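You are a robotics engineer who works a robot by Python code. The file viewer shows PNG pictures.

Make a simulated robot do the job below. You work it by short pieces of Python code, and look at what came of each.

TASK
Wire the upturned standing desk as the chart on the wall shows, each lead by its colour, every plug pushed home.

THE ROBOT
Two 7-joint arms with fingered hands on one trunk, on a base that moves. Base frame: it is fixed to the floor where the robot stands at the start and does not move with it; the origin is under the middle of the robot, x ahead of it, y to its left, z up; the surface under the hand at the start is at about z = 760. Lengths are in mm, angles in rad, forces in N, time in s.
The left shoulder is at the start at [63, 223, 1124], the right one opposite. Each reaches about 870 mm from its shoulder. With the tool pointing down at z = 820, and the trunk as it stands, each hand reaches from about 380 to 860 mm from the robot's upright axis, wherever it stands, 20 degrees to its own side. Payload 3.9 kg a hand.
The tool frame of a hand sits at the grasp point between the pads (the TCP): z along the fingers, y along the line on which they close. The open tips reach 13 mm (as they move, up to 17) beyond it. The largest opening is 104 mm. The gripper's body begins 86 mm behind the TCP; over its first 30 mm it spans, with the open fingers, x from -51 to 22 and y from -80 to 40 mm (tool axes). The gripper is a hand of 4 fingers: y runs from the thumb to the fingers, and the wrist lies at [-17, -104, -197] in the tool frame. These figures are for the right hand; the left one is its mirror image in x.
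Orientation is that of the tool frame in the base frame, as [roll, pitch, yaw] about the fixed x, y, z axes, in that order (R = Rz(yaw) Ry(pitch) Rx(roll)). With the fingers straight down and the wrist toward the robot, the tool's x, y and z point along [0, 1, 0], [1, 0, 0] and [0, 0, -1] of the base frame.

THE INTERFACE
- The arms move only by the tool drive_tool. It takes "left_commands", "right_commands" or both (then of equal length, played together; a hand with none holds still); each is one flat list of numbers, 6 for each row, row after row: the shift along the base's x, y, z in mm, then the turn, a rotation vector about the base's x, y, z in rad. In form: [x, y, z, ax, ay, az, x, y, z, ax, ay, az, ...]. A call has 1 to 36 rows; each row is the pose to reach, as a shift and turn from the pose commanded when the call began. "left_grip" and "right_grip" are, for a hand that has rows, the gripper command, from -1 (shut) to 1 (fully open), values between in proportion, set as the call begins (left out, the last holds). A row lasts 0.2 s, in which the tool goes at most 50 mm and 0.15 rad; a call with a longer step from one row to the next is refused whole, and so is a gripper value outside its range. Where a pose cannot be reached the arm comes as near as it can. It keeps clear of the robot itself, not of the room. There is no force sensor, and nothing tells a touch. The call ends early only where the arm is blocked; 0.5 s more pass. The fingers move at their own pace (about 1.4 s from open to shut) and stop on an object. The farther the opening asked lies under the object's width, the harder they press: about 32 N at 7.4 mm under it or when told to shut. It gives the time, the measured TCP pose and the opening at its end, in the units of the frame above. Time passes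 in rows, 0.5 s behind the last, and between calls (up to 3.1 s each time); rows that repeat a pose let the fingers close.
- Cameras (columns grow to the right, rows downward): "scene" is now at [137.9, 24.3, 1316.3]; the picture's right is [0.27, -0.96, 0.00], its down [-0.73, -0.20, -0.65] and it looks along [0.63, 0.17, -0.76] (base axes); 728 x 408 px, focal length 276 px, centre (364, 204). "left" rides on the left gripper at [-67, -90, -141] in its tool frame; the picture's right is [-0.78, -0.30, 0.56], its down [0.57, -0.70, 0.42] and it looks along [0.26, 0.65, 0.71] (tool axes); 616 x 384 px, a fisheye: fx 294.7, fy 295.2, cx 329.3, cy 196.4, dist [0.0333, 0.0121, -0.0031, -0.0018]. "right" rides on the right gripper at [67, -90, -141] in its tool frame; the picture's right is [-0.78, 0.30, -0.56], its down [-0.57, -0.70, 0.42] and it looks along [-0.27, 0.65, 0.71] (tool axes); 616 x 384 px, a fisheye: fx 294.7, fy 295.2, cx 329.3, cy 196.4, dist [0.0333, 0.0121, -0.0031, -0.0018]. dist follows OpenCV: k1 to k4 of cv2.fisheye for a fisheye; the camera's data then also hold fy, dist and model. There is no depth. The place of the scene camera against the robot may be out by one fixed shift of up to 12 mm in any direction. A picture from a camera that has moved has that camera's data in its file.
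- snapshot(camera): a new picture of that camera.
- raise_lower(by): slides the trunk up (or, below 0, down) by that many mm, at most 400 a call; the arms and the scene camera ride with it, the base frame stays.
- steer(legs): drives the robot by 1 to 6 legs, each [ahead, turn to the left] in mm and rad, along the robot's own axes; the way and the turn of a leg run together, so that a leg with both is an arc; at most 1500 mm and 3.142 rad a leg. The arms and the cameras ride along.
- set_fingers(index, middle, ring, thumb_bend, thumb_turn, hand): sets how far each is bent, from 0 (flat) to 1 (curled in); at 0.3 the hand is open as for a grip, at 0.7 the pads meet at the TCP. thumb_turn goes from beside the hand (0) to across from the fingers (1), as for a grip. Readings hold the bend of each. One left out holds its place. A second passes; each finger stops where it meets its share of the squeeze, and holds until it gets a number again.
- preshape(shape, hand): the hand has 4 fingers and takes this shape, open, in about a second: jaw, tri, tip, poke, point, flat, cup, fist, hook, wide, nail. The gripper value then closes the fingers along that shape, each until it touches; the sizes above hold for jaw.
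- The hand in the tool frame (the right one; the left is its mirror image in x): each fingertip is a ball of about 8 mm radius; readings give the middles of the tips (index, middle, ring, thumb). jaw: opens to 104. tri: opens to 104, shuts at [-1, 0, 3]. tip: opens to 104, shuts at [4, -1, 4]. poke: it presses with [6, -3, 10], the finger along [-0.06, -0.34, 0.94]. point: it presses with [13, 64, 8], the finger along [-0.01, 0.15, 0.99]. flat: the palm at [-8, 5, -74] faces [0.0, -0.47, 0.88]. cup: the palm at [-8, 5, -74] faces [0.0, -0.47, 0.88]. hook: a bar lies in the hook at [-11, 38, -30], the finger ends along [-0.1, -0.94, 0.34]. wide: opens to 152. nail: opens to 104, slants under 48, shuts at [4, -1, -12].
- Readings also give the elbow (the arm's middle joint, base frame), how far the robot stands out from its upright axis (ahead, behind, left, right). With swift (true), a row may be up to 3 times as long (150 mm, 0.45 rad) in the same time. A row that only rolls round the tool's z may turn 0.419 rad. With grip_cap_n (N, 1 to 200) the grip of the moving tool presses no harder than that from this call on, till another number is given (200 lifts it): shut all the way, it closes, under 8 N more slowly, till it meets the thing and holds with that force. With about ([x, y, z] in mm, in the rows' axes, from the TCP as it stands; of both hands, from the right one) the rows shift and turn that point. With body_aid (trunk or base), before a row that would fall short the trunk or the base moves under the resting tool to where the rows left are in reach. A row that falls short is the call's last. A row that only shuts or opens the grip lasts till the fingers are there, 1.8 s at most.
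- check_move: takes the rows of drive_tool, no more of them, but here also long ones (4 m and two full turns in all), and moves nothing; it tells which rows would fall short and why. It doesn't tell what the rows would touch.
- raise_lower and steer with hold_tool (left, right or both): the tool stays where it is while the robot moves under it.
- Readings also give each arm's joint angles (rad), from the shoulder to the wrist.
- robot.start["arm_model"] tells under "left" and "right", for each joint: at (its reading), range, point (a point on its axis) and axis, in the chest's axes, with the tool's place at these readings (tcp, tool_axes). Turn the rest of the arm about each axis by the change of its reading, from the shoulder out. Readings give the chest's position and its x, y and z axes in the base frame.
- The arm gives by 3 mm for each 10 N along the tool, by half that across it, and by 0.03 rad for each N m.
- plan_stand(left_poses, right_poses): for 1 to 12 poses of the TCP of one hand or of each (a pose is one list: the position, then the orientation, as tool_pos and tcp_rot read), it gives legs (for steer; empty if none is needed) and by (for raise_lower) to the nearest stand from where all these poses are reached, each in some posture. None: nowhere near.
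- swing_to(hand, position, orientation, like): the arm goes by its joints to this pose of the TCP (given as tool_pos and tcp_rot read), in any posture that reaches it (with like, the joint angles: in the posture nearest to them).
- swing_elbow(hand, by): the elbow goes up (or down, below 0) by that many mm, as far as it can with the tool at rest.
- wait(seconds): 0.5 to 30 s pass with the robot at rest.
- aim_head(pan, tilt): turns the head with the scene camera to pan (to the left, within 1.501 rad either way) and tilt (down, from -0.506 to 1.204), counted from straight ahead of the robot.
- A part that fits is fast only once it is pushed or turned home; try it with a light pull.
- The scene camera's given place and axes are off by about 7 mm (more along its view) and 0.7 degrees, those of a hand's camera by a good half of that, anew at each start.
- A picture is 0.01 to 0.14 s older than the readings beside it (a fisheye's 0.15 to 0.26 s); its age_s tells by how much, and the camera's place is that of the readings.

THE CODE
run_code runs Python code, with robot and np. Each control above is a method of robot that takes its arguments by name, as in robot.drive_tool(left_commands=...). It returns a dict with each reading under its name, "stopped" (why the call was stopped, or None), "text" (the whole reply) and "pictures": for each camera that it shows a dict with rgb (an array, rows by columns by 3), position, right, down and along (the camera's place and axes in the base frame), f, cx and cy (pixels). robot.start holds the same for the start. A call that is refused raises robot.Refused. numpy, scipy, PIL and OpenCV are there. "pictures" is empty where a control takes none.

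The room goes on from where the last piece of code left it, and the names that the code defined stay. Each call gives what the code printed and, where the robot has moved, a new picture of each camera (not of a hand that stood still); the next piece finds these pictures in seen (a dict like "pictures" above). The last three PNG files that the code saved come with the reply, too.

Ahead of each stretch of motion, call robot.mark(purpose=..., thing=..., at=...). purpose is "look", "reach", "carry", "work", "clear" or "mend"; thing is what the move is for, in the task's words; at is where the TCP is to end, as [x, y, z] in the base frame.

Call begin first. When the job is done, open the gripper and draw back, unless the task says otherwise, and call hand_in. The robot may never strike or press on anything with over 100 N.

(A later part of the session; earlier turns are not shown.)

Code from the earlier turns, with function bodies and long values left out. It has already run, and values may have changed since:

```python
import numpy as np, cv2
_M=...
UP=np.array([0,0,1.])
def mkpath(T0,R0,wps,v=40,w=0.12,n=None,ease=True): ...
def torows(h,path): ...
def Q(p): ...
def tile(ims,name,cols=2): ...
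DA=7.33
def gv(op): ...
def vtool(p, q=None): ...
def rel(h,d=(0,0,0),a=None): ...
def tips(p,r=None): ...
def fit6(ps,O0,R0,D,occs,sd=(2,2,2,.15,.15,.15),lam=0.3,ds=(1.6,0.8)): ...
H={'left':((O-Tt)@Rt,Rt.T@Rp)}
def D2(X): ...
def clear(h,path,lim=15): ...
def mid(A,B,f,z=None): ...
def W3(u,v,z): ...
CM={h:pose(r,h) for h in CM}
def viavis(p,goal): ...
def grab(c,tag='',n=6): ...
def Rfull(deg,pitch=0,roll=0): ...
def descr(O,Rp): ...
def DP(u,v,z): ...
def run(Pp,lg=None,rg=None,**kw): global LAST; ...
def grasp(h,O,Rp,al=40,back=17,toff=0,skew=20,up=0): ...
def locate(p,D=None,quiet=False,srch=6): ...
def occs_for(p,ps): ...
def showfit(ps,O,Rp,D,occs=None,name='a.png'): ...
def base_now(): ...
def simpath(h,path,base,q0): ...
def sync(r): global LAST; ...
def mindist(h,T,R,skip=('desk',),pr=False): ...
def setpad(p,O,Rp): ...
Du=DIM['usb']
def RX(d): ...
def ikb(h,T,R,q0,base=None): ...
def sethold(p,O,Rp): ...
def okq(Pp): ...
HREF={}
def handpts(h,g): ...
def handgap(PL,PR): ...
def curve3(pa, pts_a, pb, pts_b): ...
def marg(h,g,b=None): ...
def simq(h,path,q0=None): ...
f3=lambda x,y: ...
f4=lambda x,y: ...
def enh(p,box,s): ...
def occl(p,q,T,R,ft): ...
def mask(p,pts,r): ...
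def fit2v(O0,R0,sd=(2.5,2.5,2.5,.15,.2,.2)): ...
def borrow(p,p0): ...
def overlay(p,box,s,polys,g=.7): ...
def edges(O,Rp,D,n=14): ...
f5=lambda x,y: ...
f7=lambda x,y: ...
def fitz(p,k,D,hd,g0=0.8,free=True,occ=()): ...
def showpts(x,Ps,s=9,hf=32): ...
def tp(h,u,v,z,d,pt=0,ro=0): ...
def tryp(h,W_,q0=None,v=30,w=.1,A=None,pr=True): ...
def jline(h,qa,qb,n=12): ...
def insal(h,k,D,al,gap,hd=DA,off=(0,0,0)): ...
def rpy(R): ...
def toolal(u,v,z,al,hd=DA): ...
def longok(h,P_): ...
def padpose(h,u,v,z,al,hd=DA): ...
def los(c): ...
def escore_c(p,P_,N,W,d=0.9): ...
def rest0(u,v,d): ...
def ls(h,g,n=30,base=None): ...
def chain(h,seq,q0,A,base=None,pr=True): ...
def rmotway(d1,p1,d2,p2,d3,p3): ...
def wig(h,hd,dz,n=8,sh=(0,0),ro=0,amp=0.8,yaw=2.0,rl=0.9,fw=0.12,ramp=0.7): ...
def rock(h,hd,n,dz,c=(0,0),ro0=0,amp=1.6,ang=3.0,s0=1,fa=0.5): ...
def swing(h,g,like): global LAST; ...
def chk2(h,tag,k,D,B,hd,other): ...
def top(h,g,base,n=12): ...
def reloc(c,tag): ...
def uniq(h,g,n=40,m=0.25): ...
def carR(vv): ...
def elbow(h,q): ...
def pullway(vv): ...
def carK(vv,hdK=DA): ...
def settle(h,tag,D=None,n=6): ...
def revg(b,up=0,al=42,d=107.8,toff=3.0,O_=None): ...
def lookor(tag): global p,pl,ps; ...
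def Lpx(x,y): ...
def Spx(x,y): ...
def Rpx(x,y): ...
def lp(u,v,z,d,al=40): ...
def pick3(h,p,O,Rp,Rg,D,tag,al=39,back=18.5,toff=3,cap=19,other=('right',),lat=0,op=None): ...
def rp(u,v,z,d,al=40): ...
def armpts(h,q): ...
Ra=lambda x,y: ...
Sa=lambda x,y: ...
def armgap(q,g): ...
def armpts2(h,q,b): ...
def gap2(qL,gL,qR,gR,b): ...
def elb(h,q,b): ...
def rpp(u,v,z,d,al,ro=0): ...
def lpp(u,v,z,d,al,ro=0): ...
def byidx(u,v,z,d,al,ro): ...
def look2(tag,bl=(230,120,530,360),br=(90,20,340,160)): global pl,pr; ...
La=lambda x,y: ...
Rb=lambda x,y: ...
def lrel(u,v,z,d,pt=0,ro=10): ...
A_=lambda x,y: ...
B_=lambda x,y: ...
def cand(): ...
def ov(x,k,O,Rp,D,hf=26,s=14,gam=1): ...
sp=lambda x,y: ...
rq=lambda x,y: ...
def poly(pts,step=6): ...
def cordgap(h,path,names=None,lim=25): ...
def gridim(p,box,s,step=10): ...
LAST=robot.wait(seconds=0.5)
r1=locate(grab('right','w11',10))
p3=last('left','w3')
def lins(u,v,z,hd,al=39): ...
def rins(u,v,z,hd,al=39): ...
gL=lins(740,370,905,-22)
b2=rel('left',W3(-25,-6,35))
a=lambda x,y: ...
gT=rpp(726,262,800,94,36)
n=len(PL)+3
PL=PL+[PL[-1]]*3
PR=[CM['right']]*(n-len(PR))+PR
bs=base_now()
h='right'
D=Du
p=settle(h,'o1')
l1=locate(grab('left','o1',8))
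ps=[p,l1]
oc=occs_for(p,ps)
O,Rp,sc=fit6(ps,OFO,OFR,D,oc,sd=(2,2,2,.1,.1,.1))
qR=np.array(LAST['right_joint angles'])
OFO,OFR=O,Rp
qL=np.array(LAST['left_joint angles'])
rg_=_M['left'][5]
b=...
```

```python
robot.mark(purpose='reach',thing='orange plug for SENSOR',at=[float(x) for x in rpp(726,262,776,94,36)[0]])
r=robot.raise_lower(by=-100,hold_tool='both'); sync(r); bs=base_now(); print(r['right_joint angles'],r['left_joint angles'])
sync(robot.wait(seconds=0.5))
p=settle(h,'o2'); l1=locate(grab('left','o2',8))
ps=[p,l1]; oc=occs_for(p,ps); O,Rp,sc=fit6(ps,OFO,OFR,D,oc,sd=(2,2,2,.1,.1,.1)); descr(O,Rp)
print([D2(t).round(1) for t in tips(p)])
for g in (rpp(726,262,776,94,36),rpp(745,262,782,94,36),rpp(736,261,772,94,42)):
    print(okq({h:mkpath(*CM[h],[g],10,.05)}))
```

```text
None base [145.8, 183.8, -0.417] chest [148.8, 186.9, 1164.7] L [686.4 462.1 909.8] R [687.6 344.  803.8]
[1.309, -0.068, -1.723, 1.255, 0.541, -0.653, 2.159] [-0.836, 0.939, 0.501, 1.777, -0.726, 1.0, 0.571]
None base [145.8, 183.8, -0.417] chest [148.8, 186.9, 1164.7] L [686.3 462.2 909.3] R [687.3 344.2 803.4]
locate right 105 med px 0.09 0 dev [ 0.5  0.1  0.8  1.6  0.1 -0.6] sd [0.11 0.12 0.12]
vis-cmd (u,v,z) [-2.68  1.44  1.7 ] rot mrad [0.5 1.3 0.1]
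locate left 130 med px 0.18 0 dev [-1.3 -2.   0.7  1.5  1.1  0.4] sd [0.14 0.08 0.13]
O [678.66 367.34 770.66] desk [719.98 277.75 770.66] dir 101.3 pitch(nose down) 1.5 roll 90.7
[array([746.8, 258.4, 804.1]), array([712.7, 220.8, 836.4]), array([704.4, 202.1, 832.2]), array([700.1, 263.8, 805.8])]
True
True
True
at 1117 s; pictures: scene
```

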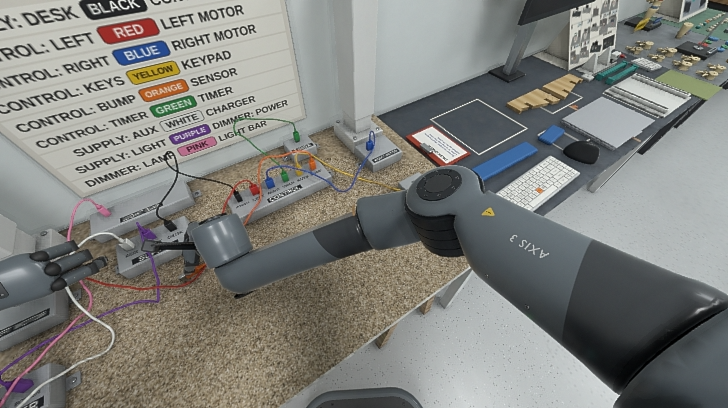

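```python
OFO,OFR=O,Rp
T,R=vtool(p); th=T+R@np.array([0.4,-21.0,3.0]); print(D2(th))
def thumbat(u,v,z): return rel(h,DP(u,v,z)-th)
pts=[(704.5,264,787),(704.8,264,777.2),(707.5,264,777.3),(712,264.3,780),(717,264.6,782),(722.5,265,782.5)]
W_=[thumbat(*x) for x in pts]
P_=mkpath(*CM[h],W_[:2],6,.03)+mkpath(*W_[1],W_[2:],2.2,.03,ease=False)
off=T-CM[h][0]
print(len(P_),okq({h:P_}),[mindist(h,g[0]+off,g[1]) for g in W_[1::2]])
assert okq({h:P_}) is True and min(mindist(h,g[0]+off,g[1])[0] for g in W_)>1
robot.mark(purpose='work',thing='tip the orange plug onto its broad side',at=[float(x) for x in W_[-1][0]])
run({h:P_},rg=gv(24)); LAST=robot.wait(seconds=0.5)
p=settle(h,'o3'); l1=locate(grab('left','o3',8)); print([D2(t).round(1) for t in tips(p)[::3]])
ps=[p,l1]; oc=occs_for(p,ps); res=[]
for u_ in (730,736):
  for ro in (0,30,-30,90):
    O_,R_,sc=fit6(ps,DP(u_,277.5,769.5),Rfull(97,0,ro),D,oc,sd=(3,5,2,.15,.1,.2),ds=(2.2,1.3,.8)); res.append((sc,O_,R_))
res.sort(key=lambda r:-r[0])
for sc,O_,R_ in res[:4]: print(round(sc,1),end=' '); descr(O_,R_)
O,Rp=res[0][1:]; showfit(ps,O,Rp,D,oc)
```

```text
[703.15 262.83 805.43]
16 True [(14.8, 'idxPIP', 'SUPPLY'), (9.7, 'idxPIP', 'SUPPLY'), (3.6, 'idxDIP', 'SUPPLY')]
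right pos [706.2 349.2 780.4] err [-0.02  0.38 -0.07] rot err mrad [0. 0. 0.] open 23.4 idx [ 7.9 19.2  3.7] thumb [ -0.7 -22.3   3.5] elbow [406.5, -31.4, 1059.5] q [1.272, -0.166, -1.742, 1.061, 0.585, -0.569, 2.089] chest z 1164.7
locate right 99 med px 0.08 0 dev [ 0.7 -0.5  1.3  1.7  0.7  0.8] sd [0.11 0.1  0.12]
vis-cmd (u,v,z) [-2.31  2.04  1.73] rot mrad [1.  1.4 0.4]
locate left 133 med px 0.2 0 dev [-1.4 -2.1  0.4  1.4  1.   0.7] sd [0.14 0.08 0.13]
[array([763.5, 261. , 781.4]), array([721.3, 265.4, 781.6])]
61.0 O [692.45 369.51 771.13] desk [733.93 278.15 771.13] dir 96.0 pitch(nose down) 3.3 roll -25.2
60.9 O [692.56 369.55 770.87] desk [734.05 278.17 770.87] dir 96.4 pitch(nose down) 2.8 roll -25.4
59.1 O [692.3  369.52 770.86] desk [733.79 278.18 770.86] dir 95.7 pitch(nose down) 3.9 roll -19.7
58.9 O [692.19 369.62 771.03] desk [733.69 278.29 771.03] dir 96.0 pitch(nose down) 3.2 roll -18.6
at 1121 s; pictures: scene, right, a.png
```

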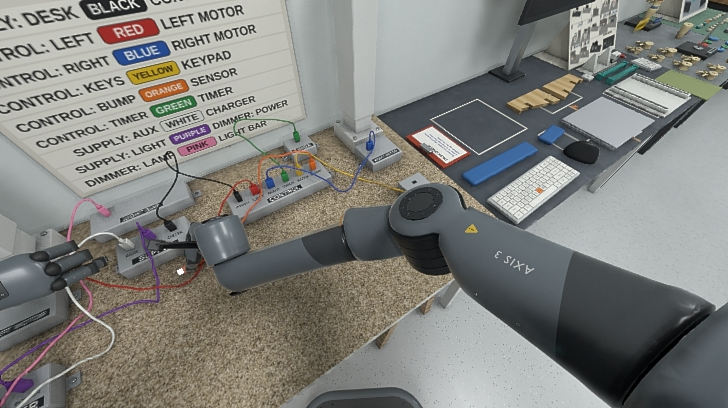

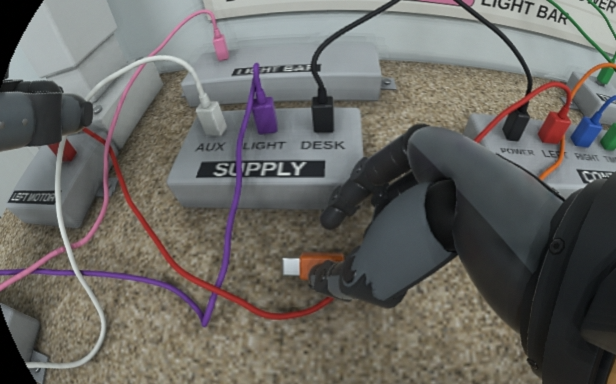

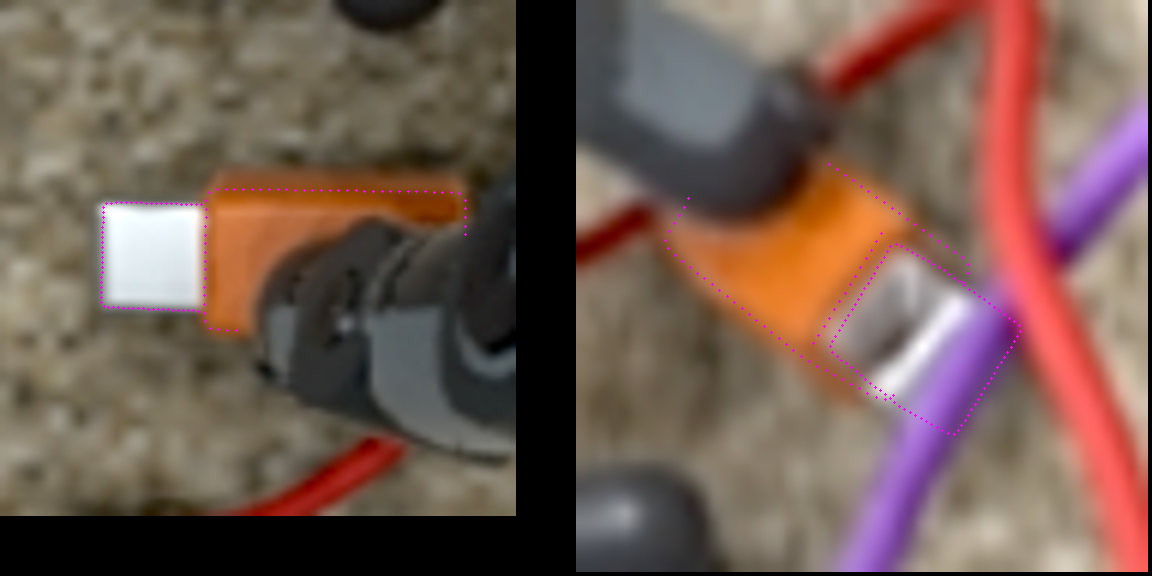

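```python
bs=base_now(); qR=np.array(LAST['right_joint angles'])
for hd_ in (DA-90,DA+90):
  for al in (30,39,48,56):
    g=rins(636.5,-308.4,798.4+17,hd_,al); X,r=handpts('right',g)
    print(round(hd_),al,mindist('right',*g),'cam',D2(X[0]).round(),'wr',D2(X[2]).round())
    for s in uniq('right',g,40,.15)[:5]: print('     ',s.round(2),elbow('right',s))
print(_M['right'][5].round(2).tolist())
```

```text
-83 30 (9.1, 'thIP', 'SENSOR') cam [ 552. -132.  816.] wr [ 526. -135.  910.]
      [ 0.42  0.44 -0.9   1.49 -0.74 -1.18  0.58] [ 190. -213.  926.]
      [ 0.11 -0.18 -0.26  1.41 -1.31 -0.7   0.21] [198. -38. 886.]
-83 39 (12.7, 'thIP', 'SENSOR') cam [ 552. -134.  843.] wr [ 526. -152.  936.]
      [ 0.42  0.46 -0.86  1.57 -0.56 -1.17  0.54] [ 187. -220.  929.]
      [ 1.01  0.8  -1.62  1.67 -0.11 -1.34  1.11] [ 248. -312. 1069.]
-83 48 (16.1, 'thIP', 'SENSOR') cam [ 552. -140.  870.] wr [ 526. -173.  959.]
      [ 0.49  0.57 -0.9   1.64 -0.32 -1.19  0.61] [ 188. -248.  951.]
      [ 1.04  0.87 -1.61  1.73  0.01 -1.23  1.16] [ 239. -323. 1087.]
      [ 0.22  0.06 -0.42  1.57 -0.65 -0.99  0.12] [ 194. -110.  888.]
      [ 1.63  0.74 -2.31  1.77  0.27 -1.12  1.67] [ 317. -291. 1213.]
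-83 56 (18.9, 'thIP', 'SENSOR') cam [ 552. -150.  893.] wr [ 526. -194.  976.]
      [ 0.41  0.47 -0.72  1.66 -0.24 -1.15  0.45] [ 183. -223.  931.]
      [ 1.18  0.93 -1.73  1.77  0.16 -1.11  1.28] [ 242. -332. 1124.]
      [ 0.23 -0.07 -0.28  1.6  -0.54 -1.   -0.06] [211. -81. 890.]
      [ 1.63  0.8  -1.98  1.62 -2.59  0.97 -1.85] [ 308. -297. 1223.]
97 30 (9.3, 'thIP', 'SENSOR') cam [ 721. -485.  816.] wr [ 747. -482.  910.]
97 39 (12.8, 'thIP', 'SENSOR') cam [ 721. -483.  843.] wr [ 747. -465.  936.]
97 48 (16.2, 'thIP', 'SENSOR') cam [ 721. -476.  870.] wr [ 747. -444.  959.]
97 56 (19.0, 'thIP', 'SENSOR') cam [ 721. -467.  893.] wr [ 747. -423.  976.]
[[-1.15, 2.97], [-0.4, 2.57], [-2.57, 2.57], [0.03, 2.51], [-2.86, 2.86], [-2.01, 2.01], [-3.0, 3.0]]
at 1121 s; pictures: none, as the robot has not moved
```

```python
Dus=dict(Du,W=Du['T'],T=Du['W'],w=Du['t'],t=Du['w']); D=Dus
O0=DP(721,277.7,770.2); Rg=Rfull(101,0,0)
g=viavis(p,grasp(h,O0,Rg,40,18.5,7.5,14))
P_=mkpath(*CM[h],[mid(CM[h],g,.4,CM[h][0][2]),g],3,.03)
off=vtool(p)[0]-CM[h][0]; print(D2(g[0]-CM[h][0]),len(P_),okq({h:P_}),mindist(h,g[0]+off,g[1]))
assert okq({h:P_}) is True
robot.mark(purpose='reach',thing='orange plug for SENSOR',at=[float(x) for x in g[0]])
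run({h:P_},rg=gv(20)); LAST=robot.wait(seconds=0.5)
p=settle(h,'o4'); l1=locate(grab('left','o4',8)); print([D2(t).round(1) for t in tips(p)[::3]])
ps=[p,l1]; oc=occs_for(p,ps); res=[]
for u_ in (720,725):
  for ro in (0,25,60):
    O_,R_,sc=fit6(ps,DP(u_,277.7,770.5),Rfull(99,0,ro),D,oc,sd=(3,4,2,.15,.1,.2),ds=(2.2,1.3,.8)); res.append((sc,O_,R_))
res.sort(key=lambda r:-r[0])
for sc,O_,R_ in res[:4]: print(round(sc,1),end=' '); descr(O_,R_)
O,Rp=res[0][1:]; showfit(ps,O,Rp,D,oc)
```

```text
[-20.19  -4.05  -4.32] 9 True (12.0, 'ringPIP', 'desk')
right pos [687.2 341.6 777.3] err [ 0.49 -0.63  1.15] rot err mrad [-1. -2. -3.] open 22.6 idx [ 7.7 17.4  4. ] thumb [  0.1 -19.6   2.9] elbow [406.8, -57.4, 1058.7] q [1.262, -0.07, -1.77, 1.159, 0.567, -0.429, 2.066] chest z 1165.1
locate right 121 med px 0.1 0 dev [-1.1 -0.3  0.4  0.8  1.1 -0. ] sd [0.09 0.09 0.1 ]
vis-cmd (u,v,z) [-2.55  1.31  2.49] rot mrad [ 0.3  0.6 -5.8]
locate left 114 med px 0.17 0 dev [-1.2 -2.1  0.5  1.5  1.2  0.3] sd [0.14 0.09 0.15]
[array([740.8, 258.9, 778.1]), array([703. , 258. , 779.1])]
54.1 O [683.23 361.78 774.3 ] desk [723.81 271.65 774.3 ] dir 102.6 pitch(nose down) 0.5 roll 53.9
52.4 O [683.24 361.81 774.16] desk [723.82 271.68 774.16] dir 101.7 pitch(nose down) 2.8 roll 53.8
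52.2 O [683.67 361.89 774.24] desk [724.26 271.71 774.24] dir 101.4 pitch(nose down) -1.0 roll 41.1
50.9 O [683.51 361.88 774.04] desk [724.09 271.72 774.04] dir 101.8 pitch(nose down) -0.2 roll 41.5
at 1124 s; pictures: scene, right, a.png
```

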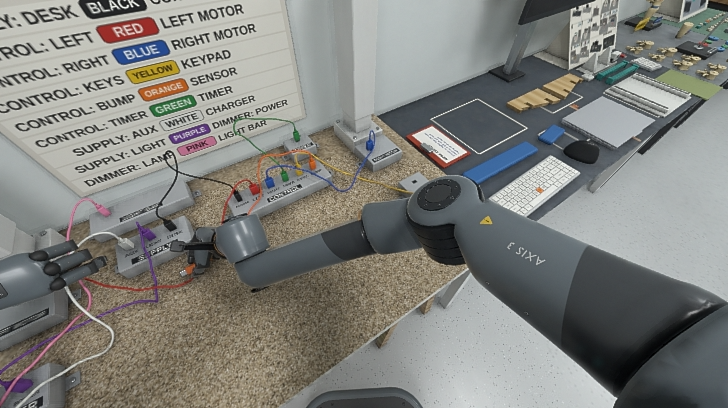

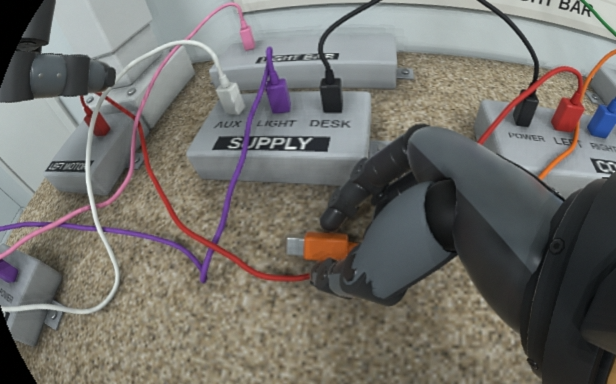

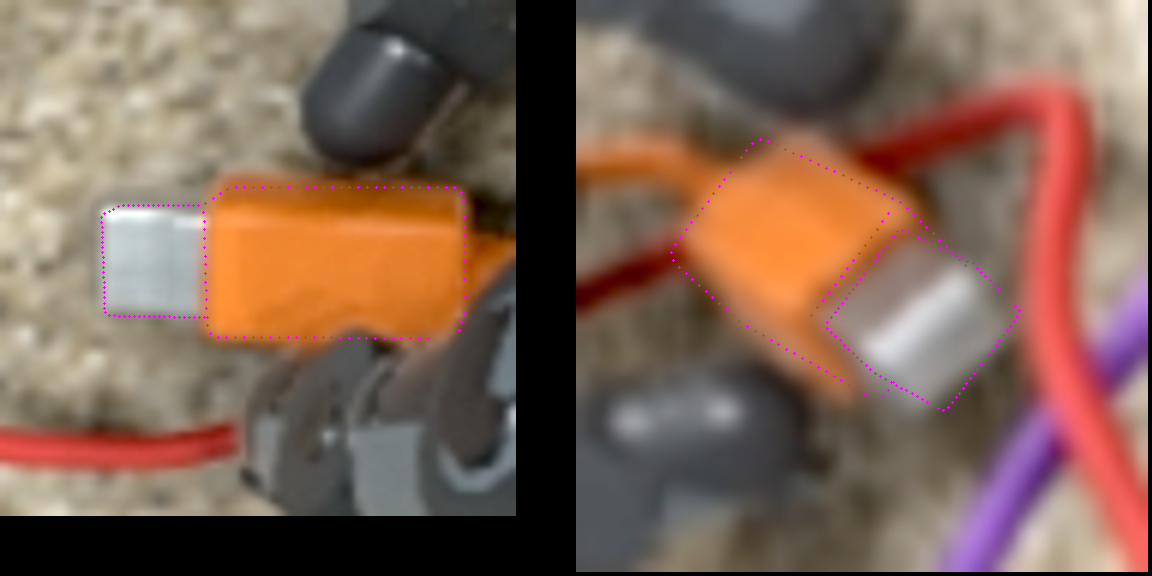

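```python
s1=locate(grab('scene','o4',10)); D=Du; ps=[p,l1]; oc=occs_for(p,ps); res=[]
for z_ in (771.5,774):
  for ro in (-55,-45,-35):
    for v_ in (272,275):
      O_,R_,sc=fit6(ps,DP(724.5,v_,z_),Rfull(101,0,ro),D,oc,sd=(3,3,3,.1,.1,.1),ds=(1.3,.7)); res.append((sc,O_,R_))
res.sort(key=lambda r:-r[0])
for sc,O_,R_ in res[:6]: print(round(sc,1),end=' '); descr(O_,R_)
O,Rp=res[0][1:]; showfit(ps+[s1],O,Rp,D,oc+[None])
tile([enh(p,(260,190,400,310),6),enh(l1,(390,110,510,220),7)],'b.png',2)
print(D2(Q(p)['position']))
```

```text
locate scene 326 med px 0.08 0 dev [-0.7  2.9  0.2  2.1  0.5  1.1] sd [0.38 0.33 0.26]
55.9 O [683.21 361.73 774.41] desk [723.78 271.61 774.41] dir 102.5 pitch(nose down) 1.0 roll -36.1
55.6 O [683.26 361.75 774.23] desk [723.83 271.62 774.23] dir 102.1 pitch(nose down) 1.1 roll -36.1
55.5 O [683.2  361.77 774.4 ] desk [723.78 271.65 774.4 ] dir 102.5 pitch(nose down) 1.0 roll -36.1
55.4 O [683.37 361.86 774.29] desk [723.96 271.72 774.29] dir 102.1 pitch(nose down) -0.1 roll -44.0
55.2 O [683.17 361.8  774.4 ] desk [723.75 271.68 774.4 ] dir 102.6 pitch(nose down) 0.5 roll -36.1
55.1 O [683.43 361.83 774.13] desk [724.01 271.68 774.13] dir 101.9 pitch(nose down) -0.4 roll -45.8
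[641.   226.91 946.1 ]
at 1124 s; pictures: a.png, b.png
```

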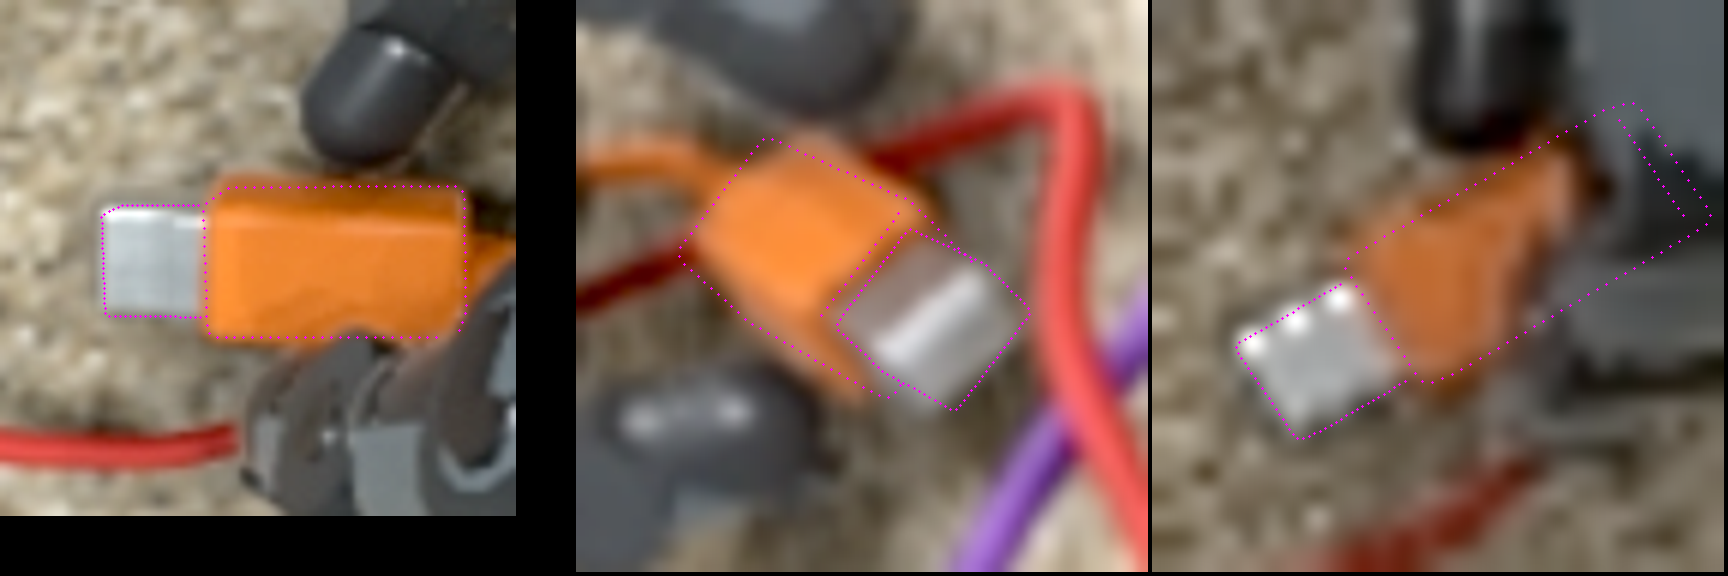

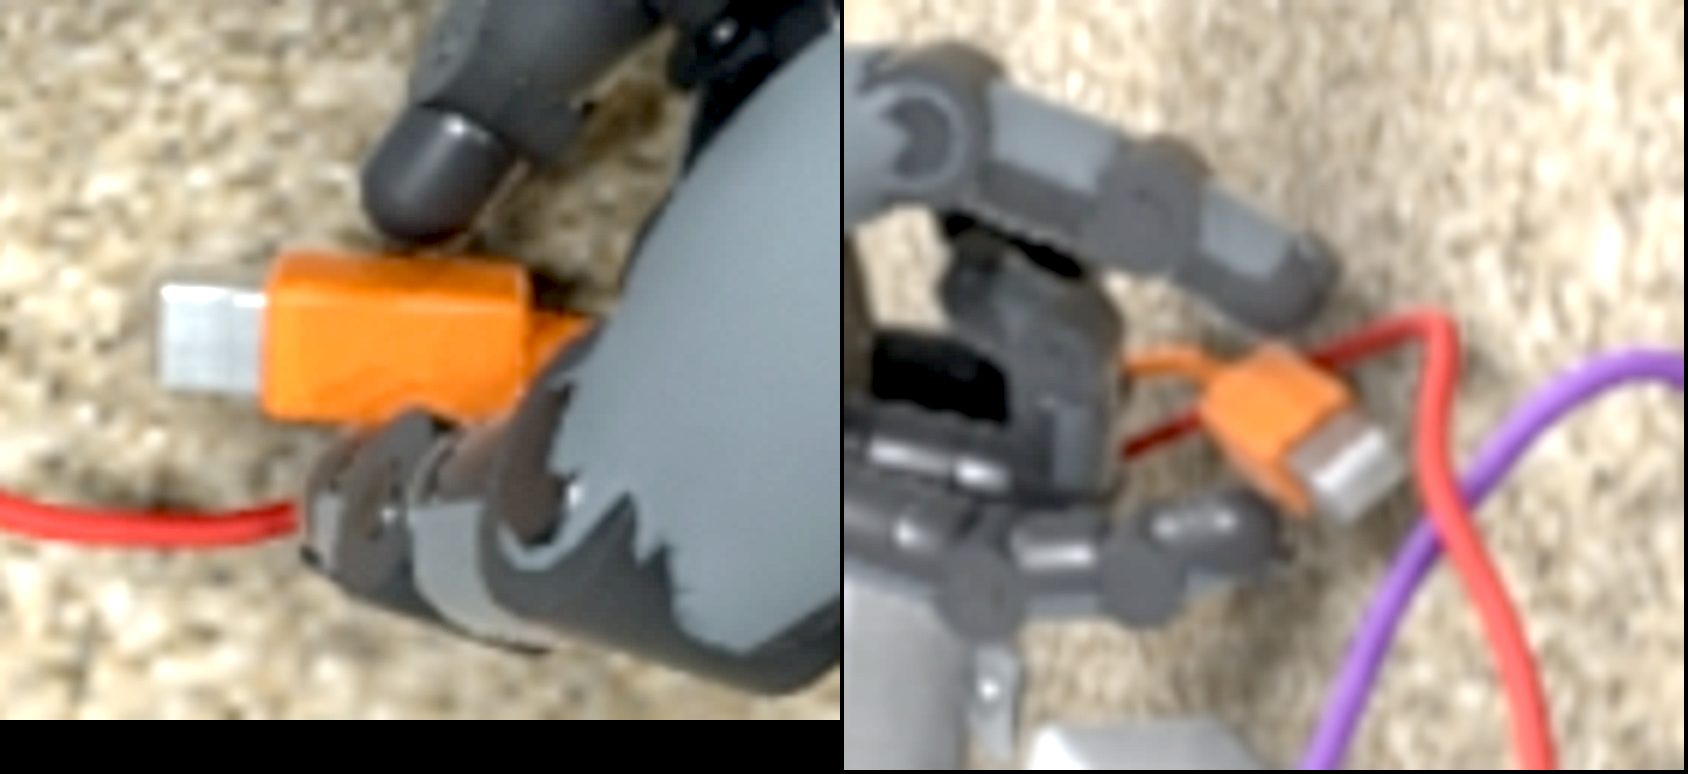

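```python
ti=tips(p)[0]; g0=CM[h]
W_=[rel(h,DP(739,256,789)-ti),rel(h,DP(726,255,793)-ti)]
P_=mkpath(*CM[h],W_,6,.03); assert okq({h:P_}) is True
robot.mark(purpose='work',thing='tip the orange plug onto its broad side',at=[float(x) for x in W_[-1][0]])
run({h:P_}); LAST=robot.wait(seconds=0.5)
p=settle(h,'o5'); l1=locate(grab('left','o5',8)); print([D2(t).round(1) for t in tips(p)[::3]])
ps=[p,l1]; oc=occs_for(p,ps); res=[]
for u_,v_ in ((720,274),(726,274),(732,274)):
  for ro in (0,-45,90):
    O_,R_,sc=fit6(ps,DP(u_,v_,770.5),Rfull(101,0,ro),D,oc,sd=(3,4,2,.15,.1,.2),ds=(2.2,1.3,.8)); res.append((sc,O_,R_))
res.sort(key=lambda r:-r[0])
for sc,O_,R_ in res[:4]: print(round(sc,1),end=' '); descr(O_,R_)
O,Rp=res[0][1:]; showfit(ps,O,Rp,D,oc)
```

```text
right pos [673.2 336.6 790.6] err [ 0.64  0.14 -0.43] rot err mrad [-1. -3. -6.] open 22.6 idx [ 7.7 17.4  4. ] thumb [  0.1 -19.6   2.9] elbow [406.4, -77.0, 1061.3] q [1.26, 0.0, -1.74, 1.286, 0.52, -0.494, 2.093] chest z 1165.1
locate right 129 med px 0.09 0 dev [-0.9 -0.7  0.4  1.2  0.5 -0. ] sd [0.1 0.1 0.1]
vis-cmd (u,v,z) [-2.5   1.44  1.42] rot mrad [ 0.4  0.6 -6.2]
locate left 122 med px 0.19 0 dev [-1.2 -2.   0.5  1.6  1.   0.4] sd [0.14 0.09 0.15]
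[array([726.1, 255.1, 791.9]), array([688.3, 254.2, 792.9])]
58.7 O [684.95 362.87 771.79] desk [725.65 272.51 771.79] dir 98.1 pitch(nose down) 1.5 roll -41.3
58.2 O [684.65 362.81 771.78] desk [725.34 272.5  771.78] dir 98.1 pitch(nose down) 1.3 roll -37.2
56.5 O [685.17 362.9  771.61] desk [725.87 272.52 771.61] dir 97.8 pitch(nose down) 1.2 roll -41.9
55.6 O [684.55 362.9  771.14] desk [725.26 272.6  771.14] dir 98.2 pitch(nose down) 0.5 roll -18.9
at 1126 s; pictures: scene, right, a.png
```

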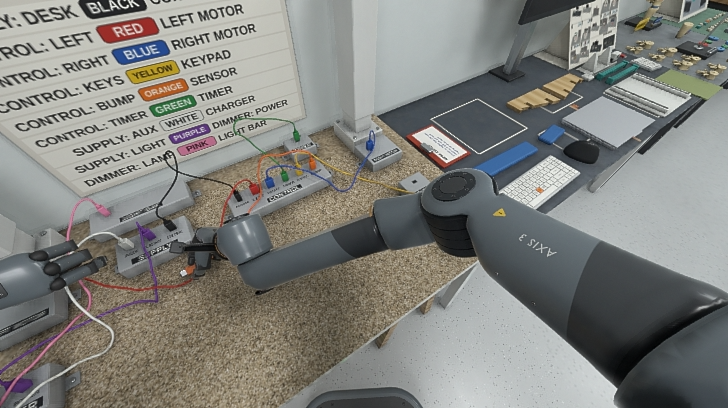

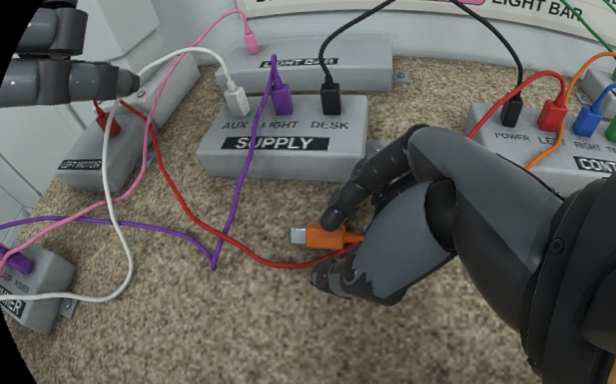

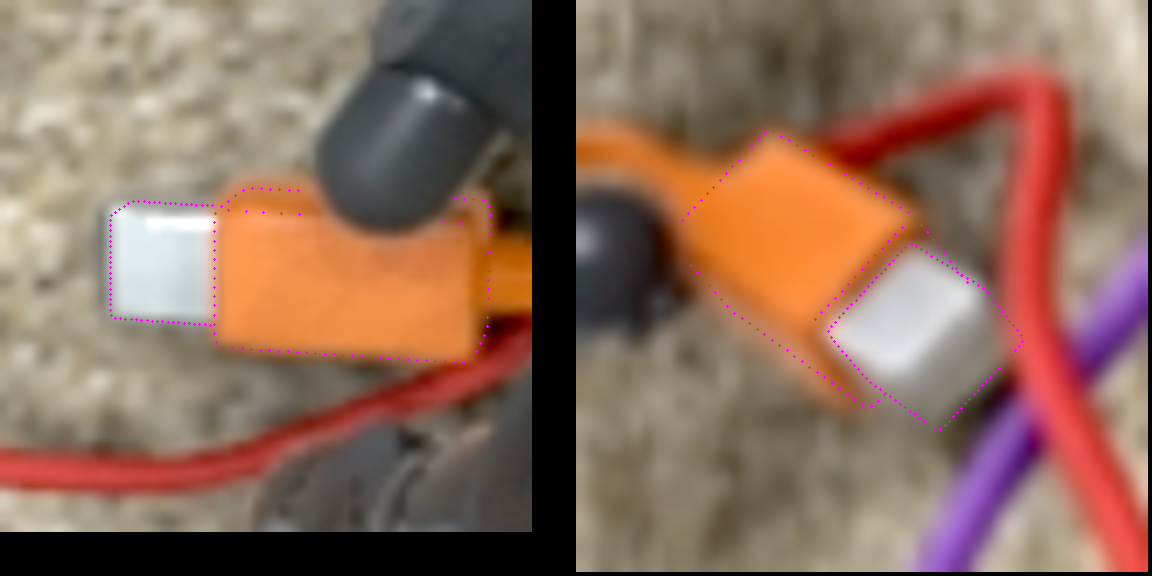

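```python
ti=tips(p)[0]
W_=[rel(h,DP(*x)-ti) for x in ((727,257,788.3),(731,258,786.8),(735,258,784),(739,258,781.5),(741,258,781.3),(745,258,784))]
P_=mkpath(*CM[h],W_,2.5,.03); assert okq({h:P_}) is True
run({h:P_}); LAST=robot.wait(seconds=0.5)
p=settle(h,'o6'); l1=locate(grab('left','o6',8)); print([D2(t).round(1) for t in tips(p)[::3]])
ps=[p,l1]; oc=occs_for(p,ps); res=[]
for u_,v_ in ((728,273),(734,273),(738,273)):
  for ro in (0,-30):
    O_,R_,sc=fit6(ps,DP(u_,v_,769.5),Rfull(99,0,ro),D,oc,sd=(3,4,2,.2,.1,.2),ds=(2.2,1.3,.8)); res.append((sc,O_,R_))
res.sort(key=lambda r:-r[0])
for sc,O_,R_ in res[:4]: print(round(sc,1),end=' '); descr(O_,R_)
O,Rp=res[0][1:]; showfit(ps,O,Rp,D,oc)
```

```text
right pos [690.2 341.8 781.5] err [-0.79  0.07 -1.6 ] rot err mrad [-2. -0. -5.] open 22.6 idx [ 7.7 17.4  4. ] thumb [  0.1 -19.6   2.9] elbow [410.9, -57.4, 1062.7] q [1.272, -0.07, -1.754, 1.161, 0.599, -0.436, 2.037] chest z 1165.1
locate right 114 med px 0.11 0 dev [-0.1  0.3  0.7  0.4  1.2 -1. ] sd [0.1 0.1 0.1]
vis-cmd (u,v,z) [-2.85  1.77  1.81] rot mrad [ 0.3  0.4 -5.5]
locate left 113 med px 0.17 0 dev [-1.2 -2.1  0.6  1.7  1.1  0.3] sd [0.15 0.09 0.15]
[array([744.6, 258.3, 784.4]), array([706.9, 257.4, 785.3])]
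52.1 O [682.13 362.67 772.43] desk [722.83 272.68 772.43] dir 105.6 pitch(nose down) 5.2 roll -34.8
51.4 O [682.37 362.83 772.14] desk [723.09 272.8  772.14] dir 104.3 pitch(nose down) 2.2 roll -5.1
45.7 O [687.27 366.02 764.45] desk [728.35 275.34 764.45] dir 102.0 pitch(nose down) 3.2 roll -34.5
39.1 O [696.48 363.82 769.6 ] desk [737.21 271.99 769.6 ] dir 107.1 pitch(nose down) -2.1 roll 8.9
at 1129 s; pictures: scene, right, a.png
```

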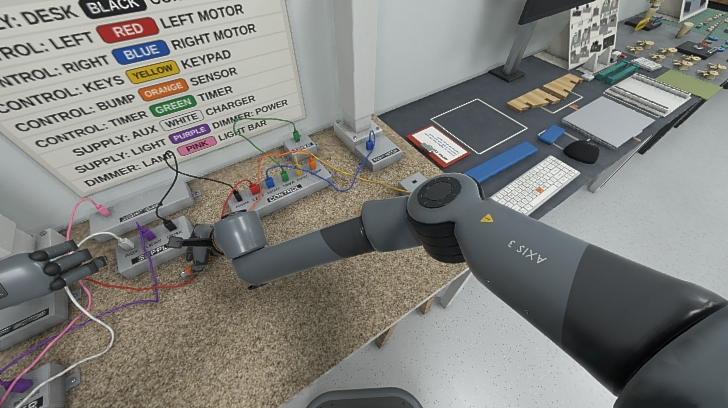

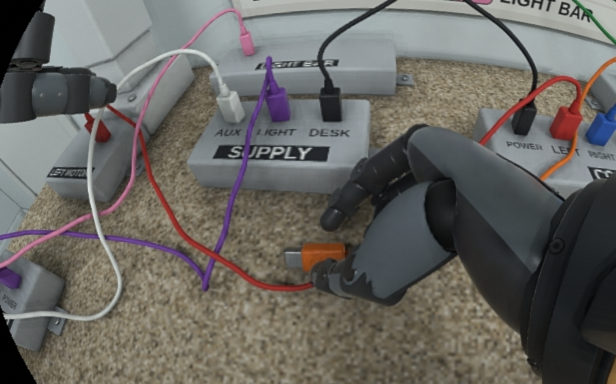

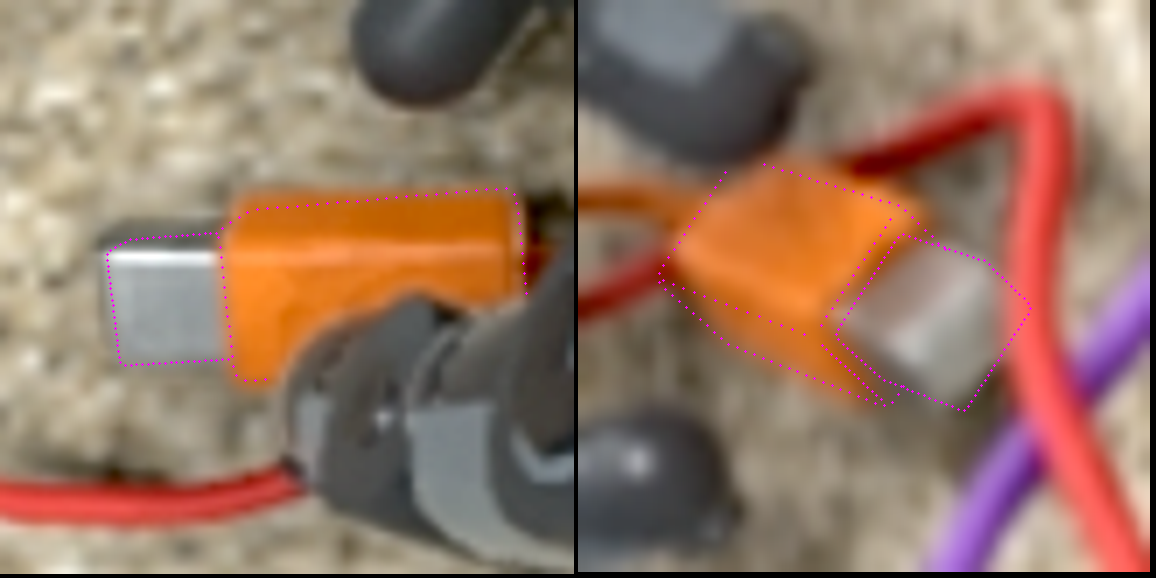

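```python
D=Dus; res=[]
for ro in (25,35,45):
  for z_ in (771.5,773):
    O_,R_,sc=fit6(ps,DP(723.8,272.8,z_),Rfull(102,1,ro),D,oc,sd=(2,2,2,.08,.08,.08),ds=(1.2,.7)); res.append((sc,O_,R_))
res.sort(key=lambda r:-r[0])
for sc,O_,R_ in res[:6]: print(round(sc,1),end=' '); descr(O_,R_)
O,Rp=res[0][1:]; showfit(ps,O,Rp,D,oc)
for ro in (15,20,25):
  for al in (30,36,42):
    g=grasp(h,O,Rfull(101.5,0,ro),al,18.5,4,14); X,r=handpts(h,g); print(ro,al,mindist(h,*g),[D2(g[0]+g[1]@np.array(t)).round(1) for t in ([7.7,17.4,4],[0,-19.6,3])],'ring',D2(X[12]).round(),okq({h:mkpath(*CM[h],[viavis(p,g)],10,.08)}))
```

```text
55.2 O [682.41 362.81 772.56] desk [723.12 272.78 772.56] dir 103.2 pitch(nose down) 2.5 roll 41.5
55.1 O [682.48 362.88 772.6 ] desk [723.2  272.84 772.6 ] dir 103.6 pitch(nose down) 2.0 roll 39.1
55.1 O [682.43 362.82 772.51] desk [723.14 272.78 772.51] dir 103.4 pitch(nose down) 1.9 roll 41.7
54.6 O [682.37 362.78 772.61] desk [723.08 272.75 772.61] dir 102.7 pitch(nose down) 1.9 roll 29.1
54.6 O [682.4  362.77 772.42] desk [723.11 272.74 772.42] dir 102.6 pitch(nose down) 1.9 roll 31.4
54.5 O [682.38 362.8  772.56] desk [723.09 272.77 772.56] dir 102.8 pitch(nose down) 1.9 roll 29.0
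15 30 (2.2, 'idxPIP', 'SUPPLY') [array([743.6, 255. , 771.3]), array([707.2, 253.7, 781.7])] ring [746. 197. 790.] True
15 36 (3.0, 'idxPIP', 'SUPPLY') [array([743.6, 255. , 771.3]), array([707.3, 253.6, 781.8])] ring [744. 196. 784.] True
15 42 (4.6, 'idxPIP', 'SUPPLY') [array([743.5, 255. , 771.2]), array([707.3, 253.6, 781.8])] ring [742. 195. 778.] True
20 30 (0.1, 'idxPIP', 'SUPPLY') [array([743.4, 255. , 769.7]), array([708.1, 253.8, 783.2])] ring [747. 197. 788.] : row 6, 7 (row 6: the arm would meet the robot's body; short by 2.0 mm and 0.07 rad; the last pose is 
20 36 (1.1, 'idxPIP', 'SUPPLY') [array([743.4, 255. , 769.6]), array([708.1, 253.7, 783.2])] ring [745. 196. 782.] True
20 42 (3.1, 'idxPIP', 'SUPPLY') [array([743.3, 255. , 769.5]), array([708.2, 253.7, 783.3])] ring [743. 195. 776.] True
25 30 (-1.7, 'idxPIP', 'SUPPLY') [array([743.1, 255. , 768. ]), array([709.1, 253.8, 784.6])] ring [748. 197. 787.] : row 6, 7, 8 (row 6: the arm would meet the robot's body; short by 2.0 mm and 0.105 rad; no clear post
25 36 (-0.4, 'idxPIP', 'SUPPLY') [array([743., 255., 768.]), array([709.1, 253.8, 784.6])] ring [746. 196. 781.] : row 6, 7, 8 (row 6: the arm would meet the robot's body; short by 1.0 mm and 0.07 rad; the last pose 
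25 42 (1.8, 'idxPIP', 'SUPPLY') [array([743. , 255. , 767.9]), array([709.2, 253.7, 784.7])] ring [743. 195. 775.] : row 6, 7 (row 6: the arm would meet the robot's body; short by 1.0 mm and 0.052 rad; the last pose is
at 1129 s; pictures: scene, a.png
```

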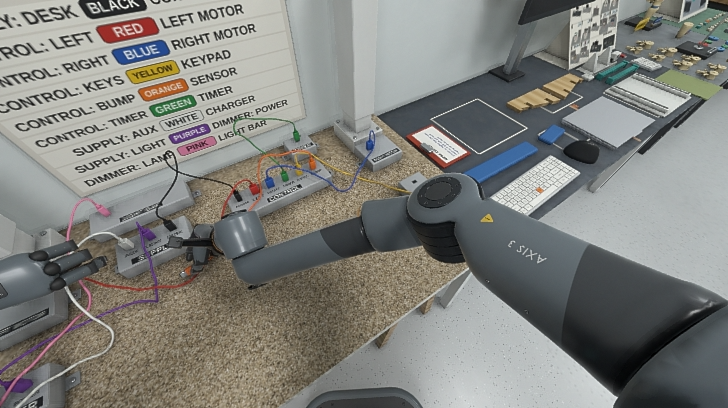

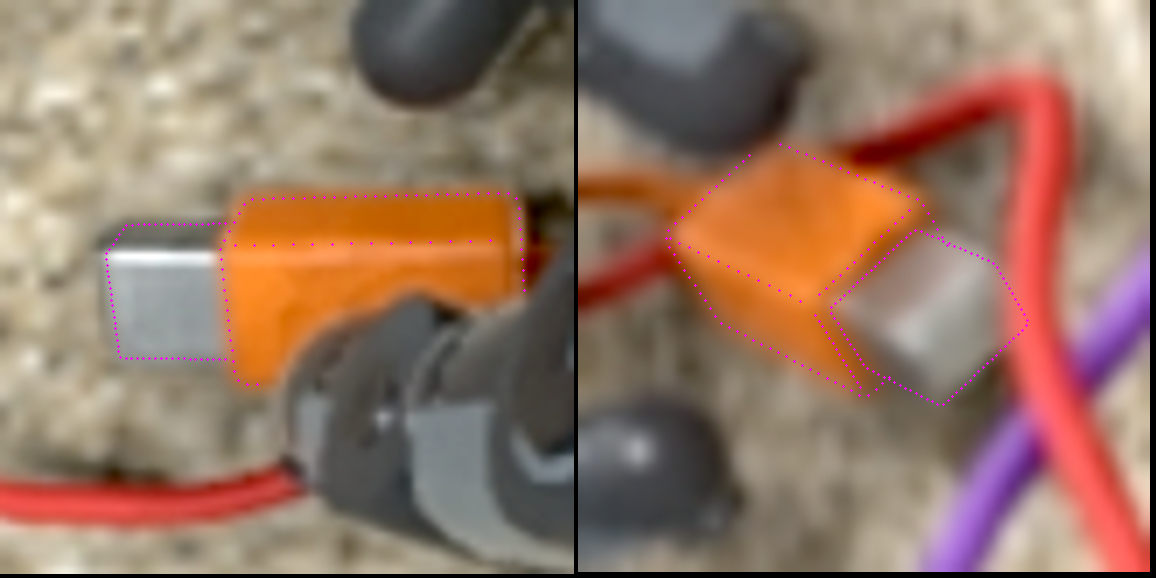

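```python
Rg=Rfull(102.5,0,14); Ot=O+W3(-3.2,0,0); Ot[2]=771.2
goal=grasp(h,Ot,Rg,36,18.5,4.5,14); g=viavis(p,goal); g0=(g[0]+W3(1.5,0,0.3),g[1])
P_=mkpath(*CM[h],[(g0[0]+UP*6,g0[1]),g0],4,.04); print(okq({h:P_+[g]}),mindist(h,*goal),[D2(goal[0]+goal[1]@np.array(t)).round(1) for t in ([8.3,19.4,4],[0,-21.6,3])])
assert okq({h:P_+[g]}) is True
robot.mark(purpose='reach',thing='orange plug for SENSOR',at=[float(x) for x in goal[0]])
run({h:P_},rg=gv(26))
run({h:[g]},rg=-1,grip_cap_n=6); run({h:[g]},rg=-1,grip_cap_n=20)
H[h]=((Ot-goal[0])@goal[1],goal[1].T@Rg)
p=settle(h,'o7',D); l1=locate(grab('left','o7',8)); ps=[p,l1]; oc=occs_for(p,ps); res=[]
for ro in (5,20,35):
    O_,R_,sc=fit6(ps,Ot,Rfull(102,0,ro),D,oc,sd=(2,3,2,.15,.1,.15)); res.append((sc,O_,R_))
res.sort(key=lambda r:-r[0])
for sc,O_,R_ in res: print(round(sc,1),end=' '); descr(O_,R_)
O,Rp=res[0][1:]; showfit(ps,O,Rp,D,oc); sethold(p,O,Rp); setpad(p,O,Rp); HREF[h]=H[h]
```

```text
True (5.6, 'idxPIP', 'SUPPLY') [array([742.8, 255.6, 770.3]), array([702.5, 253.6, 781.3])]
right pos [691.1 337.9 775.2] err [ 1.04 -0.25  0.59] rot err mrad [ 5.  2. -2.] open 27.2 idx [ 9.2 20.1  3.7] thumb [  0.  -22.    2.8] elbow [415.4, -17.8, 1082.7] q [1.368, -0.195, -1.653, 0.977, 1.304, -0.623, 1.442] chest z 1163.7
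right pos [690.3 336.8 775. ] err [ 1.73 -1.16  0.69] rot err mrad [ 4.  2. -2.] open 12.6 idx [ 8.  13.7  4.9] thumb [  0.  -14.4   3.4] elbow [414.1, -14.3, 1082.7] q [1.367, -0.19, -1.656, 0.986, 1.297, -0.621, 1.45] chest z 1163.7
right pos [688.2 338.3 774.6] err [-0.37  0.34  0.29] rot err mrad [ 4.  2. -2.] open 1.6 idx [7.4 7.9 5.1] thumb [ -3.5 -13.3   3.7] elbow [414.1, -14.3, 1082.7] q [1.367, -0.19, -1.656, 0.988, 1.297, -0.623, 1.452] chest z 1163.7
locate right 145 med px 0.09 {} dev [-0.2  0.4 -0.1  0.3 -0.7 -0.8] sd [0.09 0.09 0.07]
vis-cmd (u,v,z) [-2.9   1.44  2.34] rot mrad [ 5.1  2.9 -1.4]
locate left 123 med px 0.18 0 dev [-1.1 -2.   0.4  1.4  1.4  0.6] sd [0.14 0.09 0.14]
50.8 O [677.69 359.03 774.47] desk [717.95 269.64 774.47] dir 112.0 pitch(nose down) -3.1 roll 14.3
50.8 O [677.68 359.01 775.28] desk [717.94 269.62 775.28] dir 112.3 pitch(nose down) -4.8 roll 21.7
50.5 O [677.75 359.06 774.3 ] desk [718.02 269.66 774.3 ] dir 111.0 pitch(nose down) -2.7 roll 12.7
PAD [[-15.97  -9.59   2.41]
 [-16.83  14.1   -0.4 ]]
at 1133 s; pictures: scene, right, a.png
```

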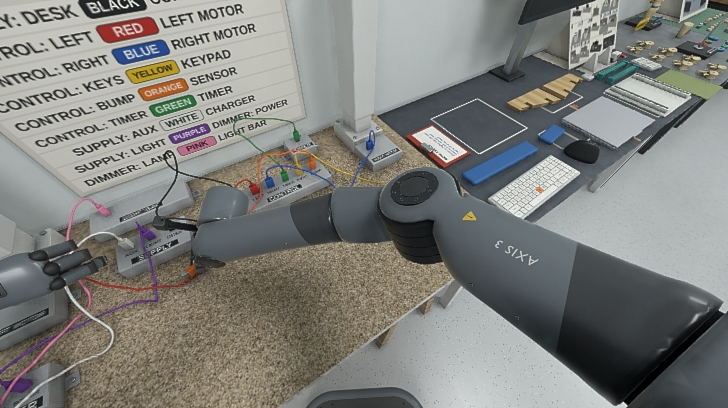

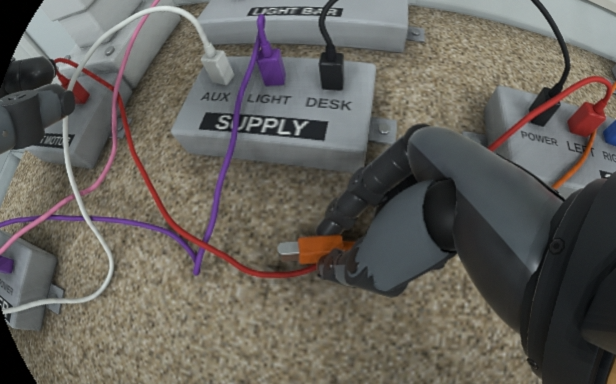

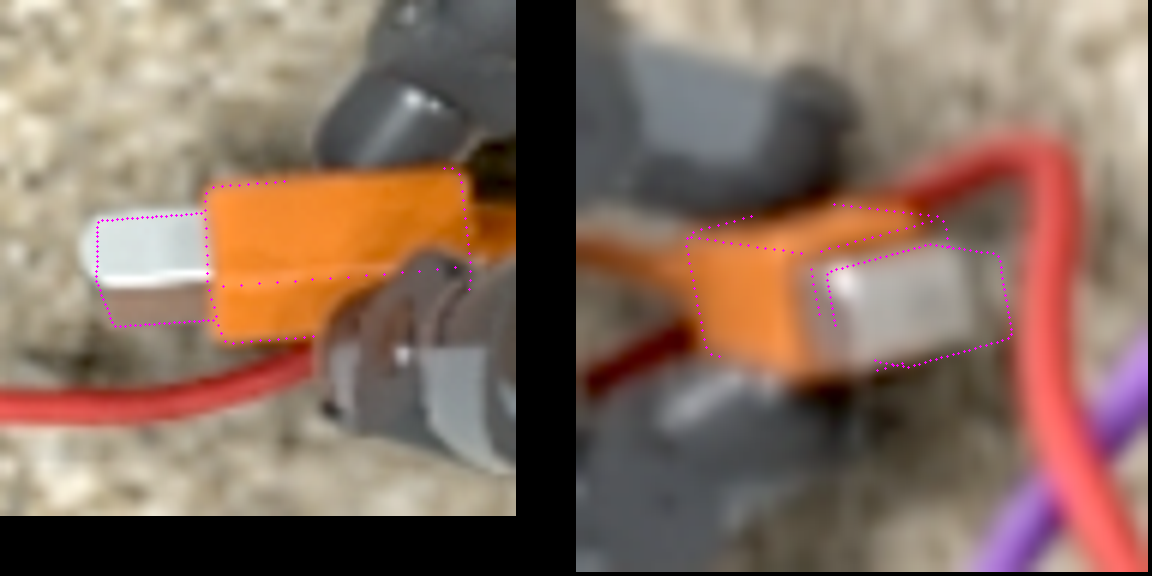

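```python
res=[]
for ro in (-10,5):
  for pt in (-8,-18):
    R0=Rfull(110,pt,ro); O0=DP(723,253,774)+R0[:,0]*17
    O_,R_,sc=fit6(ps,O0,R0,D,oc,sd=(3,3,3,.15,.15,.15),ds=(2,1.2,.7)); res.append((sc,O_,R_))
res.sort(key=lambda r:-r[0])
for sc,O_,R_ in res: print(round(sc,1),[((t-O_)@R_).round(1) for t in tips(p,p['r'])[::3]],end=' '); descr(O_,R_)
O,Rp=res[0][1:]; showfit(ps,O,Rp,D,oc)
tile([enh(p,(260,190,400,310),6),enh(l1,(390,110,510,220),7)],'b.png',2)
```

```text
55.0 [array([-16.2, -10.1,   0.6]), array([-16.6,  13.7,  -1.3])] O [677.54 358.78 777.29] desk [717.78 269.4  777.29] dir 112.5 pitch(nose down) -7.8 roll 12.3
53.9 [array([-17.6,  -9.3,   2. ]), array([-16.7,  14.5,   0.5])] O [677.1  359.48 777.86] desk [717.43 270.16 777.86] dir 114.6 pitch(nose down) -14.8 roll 10.7
51.0 [array([-18. ,  -7.2,  -2.4]), array([-16.7,  15.4,   5.1])] O [678.58 360.13 779.02] desk [718.98 270.61 779.02] dir 115.7 pitch(nose down) -14.7 roll -11.4
51.0 [array([-15.9,  -8.5,  -3.1]), array([-16.9,  14.5,   3.2])] O [678.97 359.25 777.71] desk [719.25 269.69 777.71] dir 111.1 pitch(nose down) -7.8 roll -7.4
at 1133 s; pictures: a.png, b.png
```

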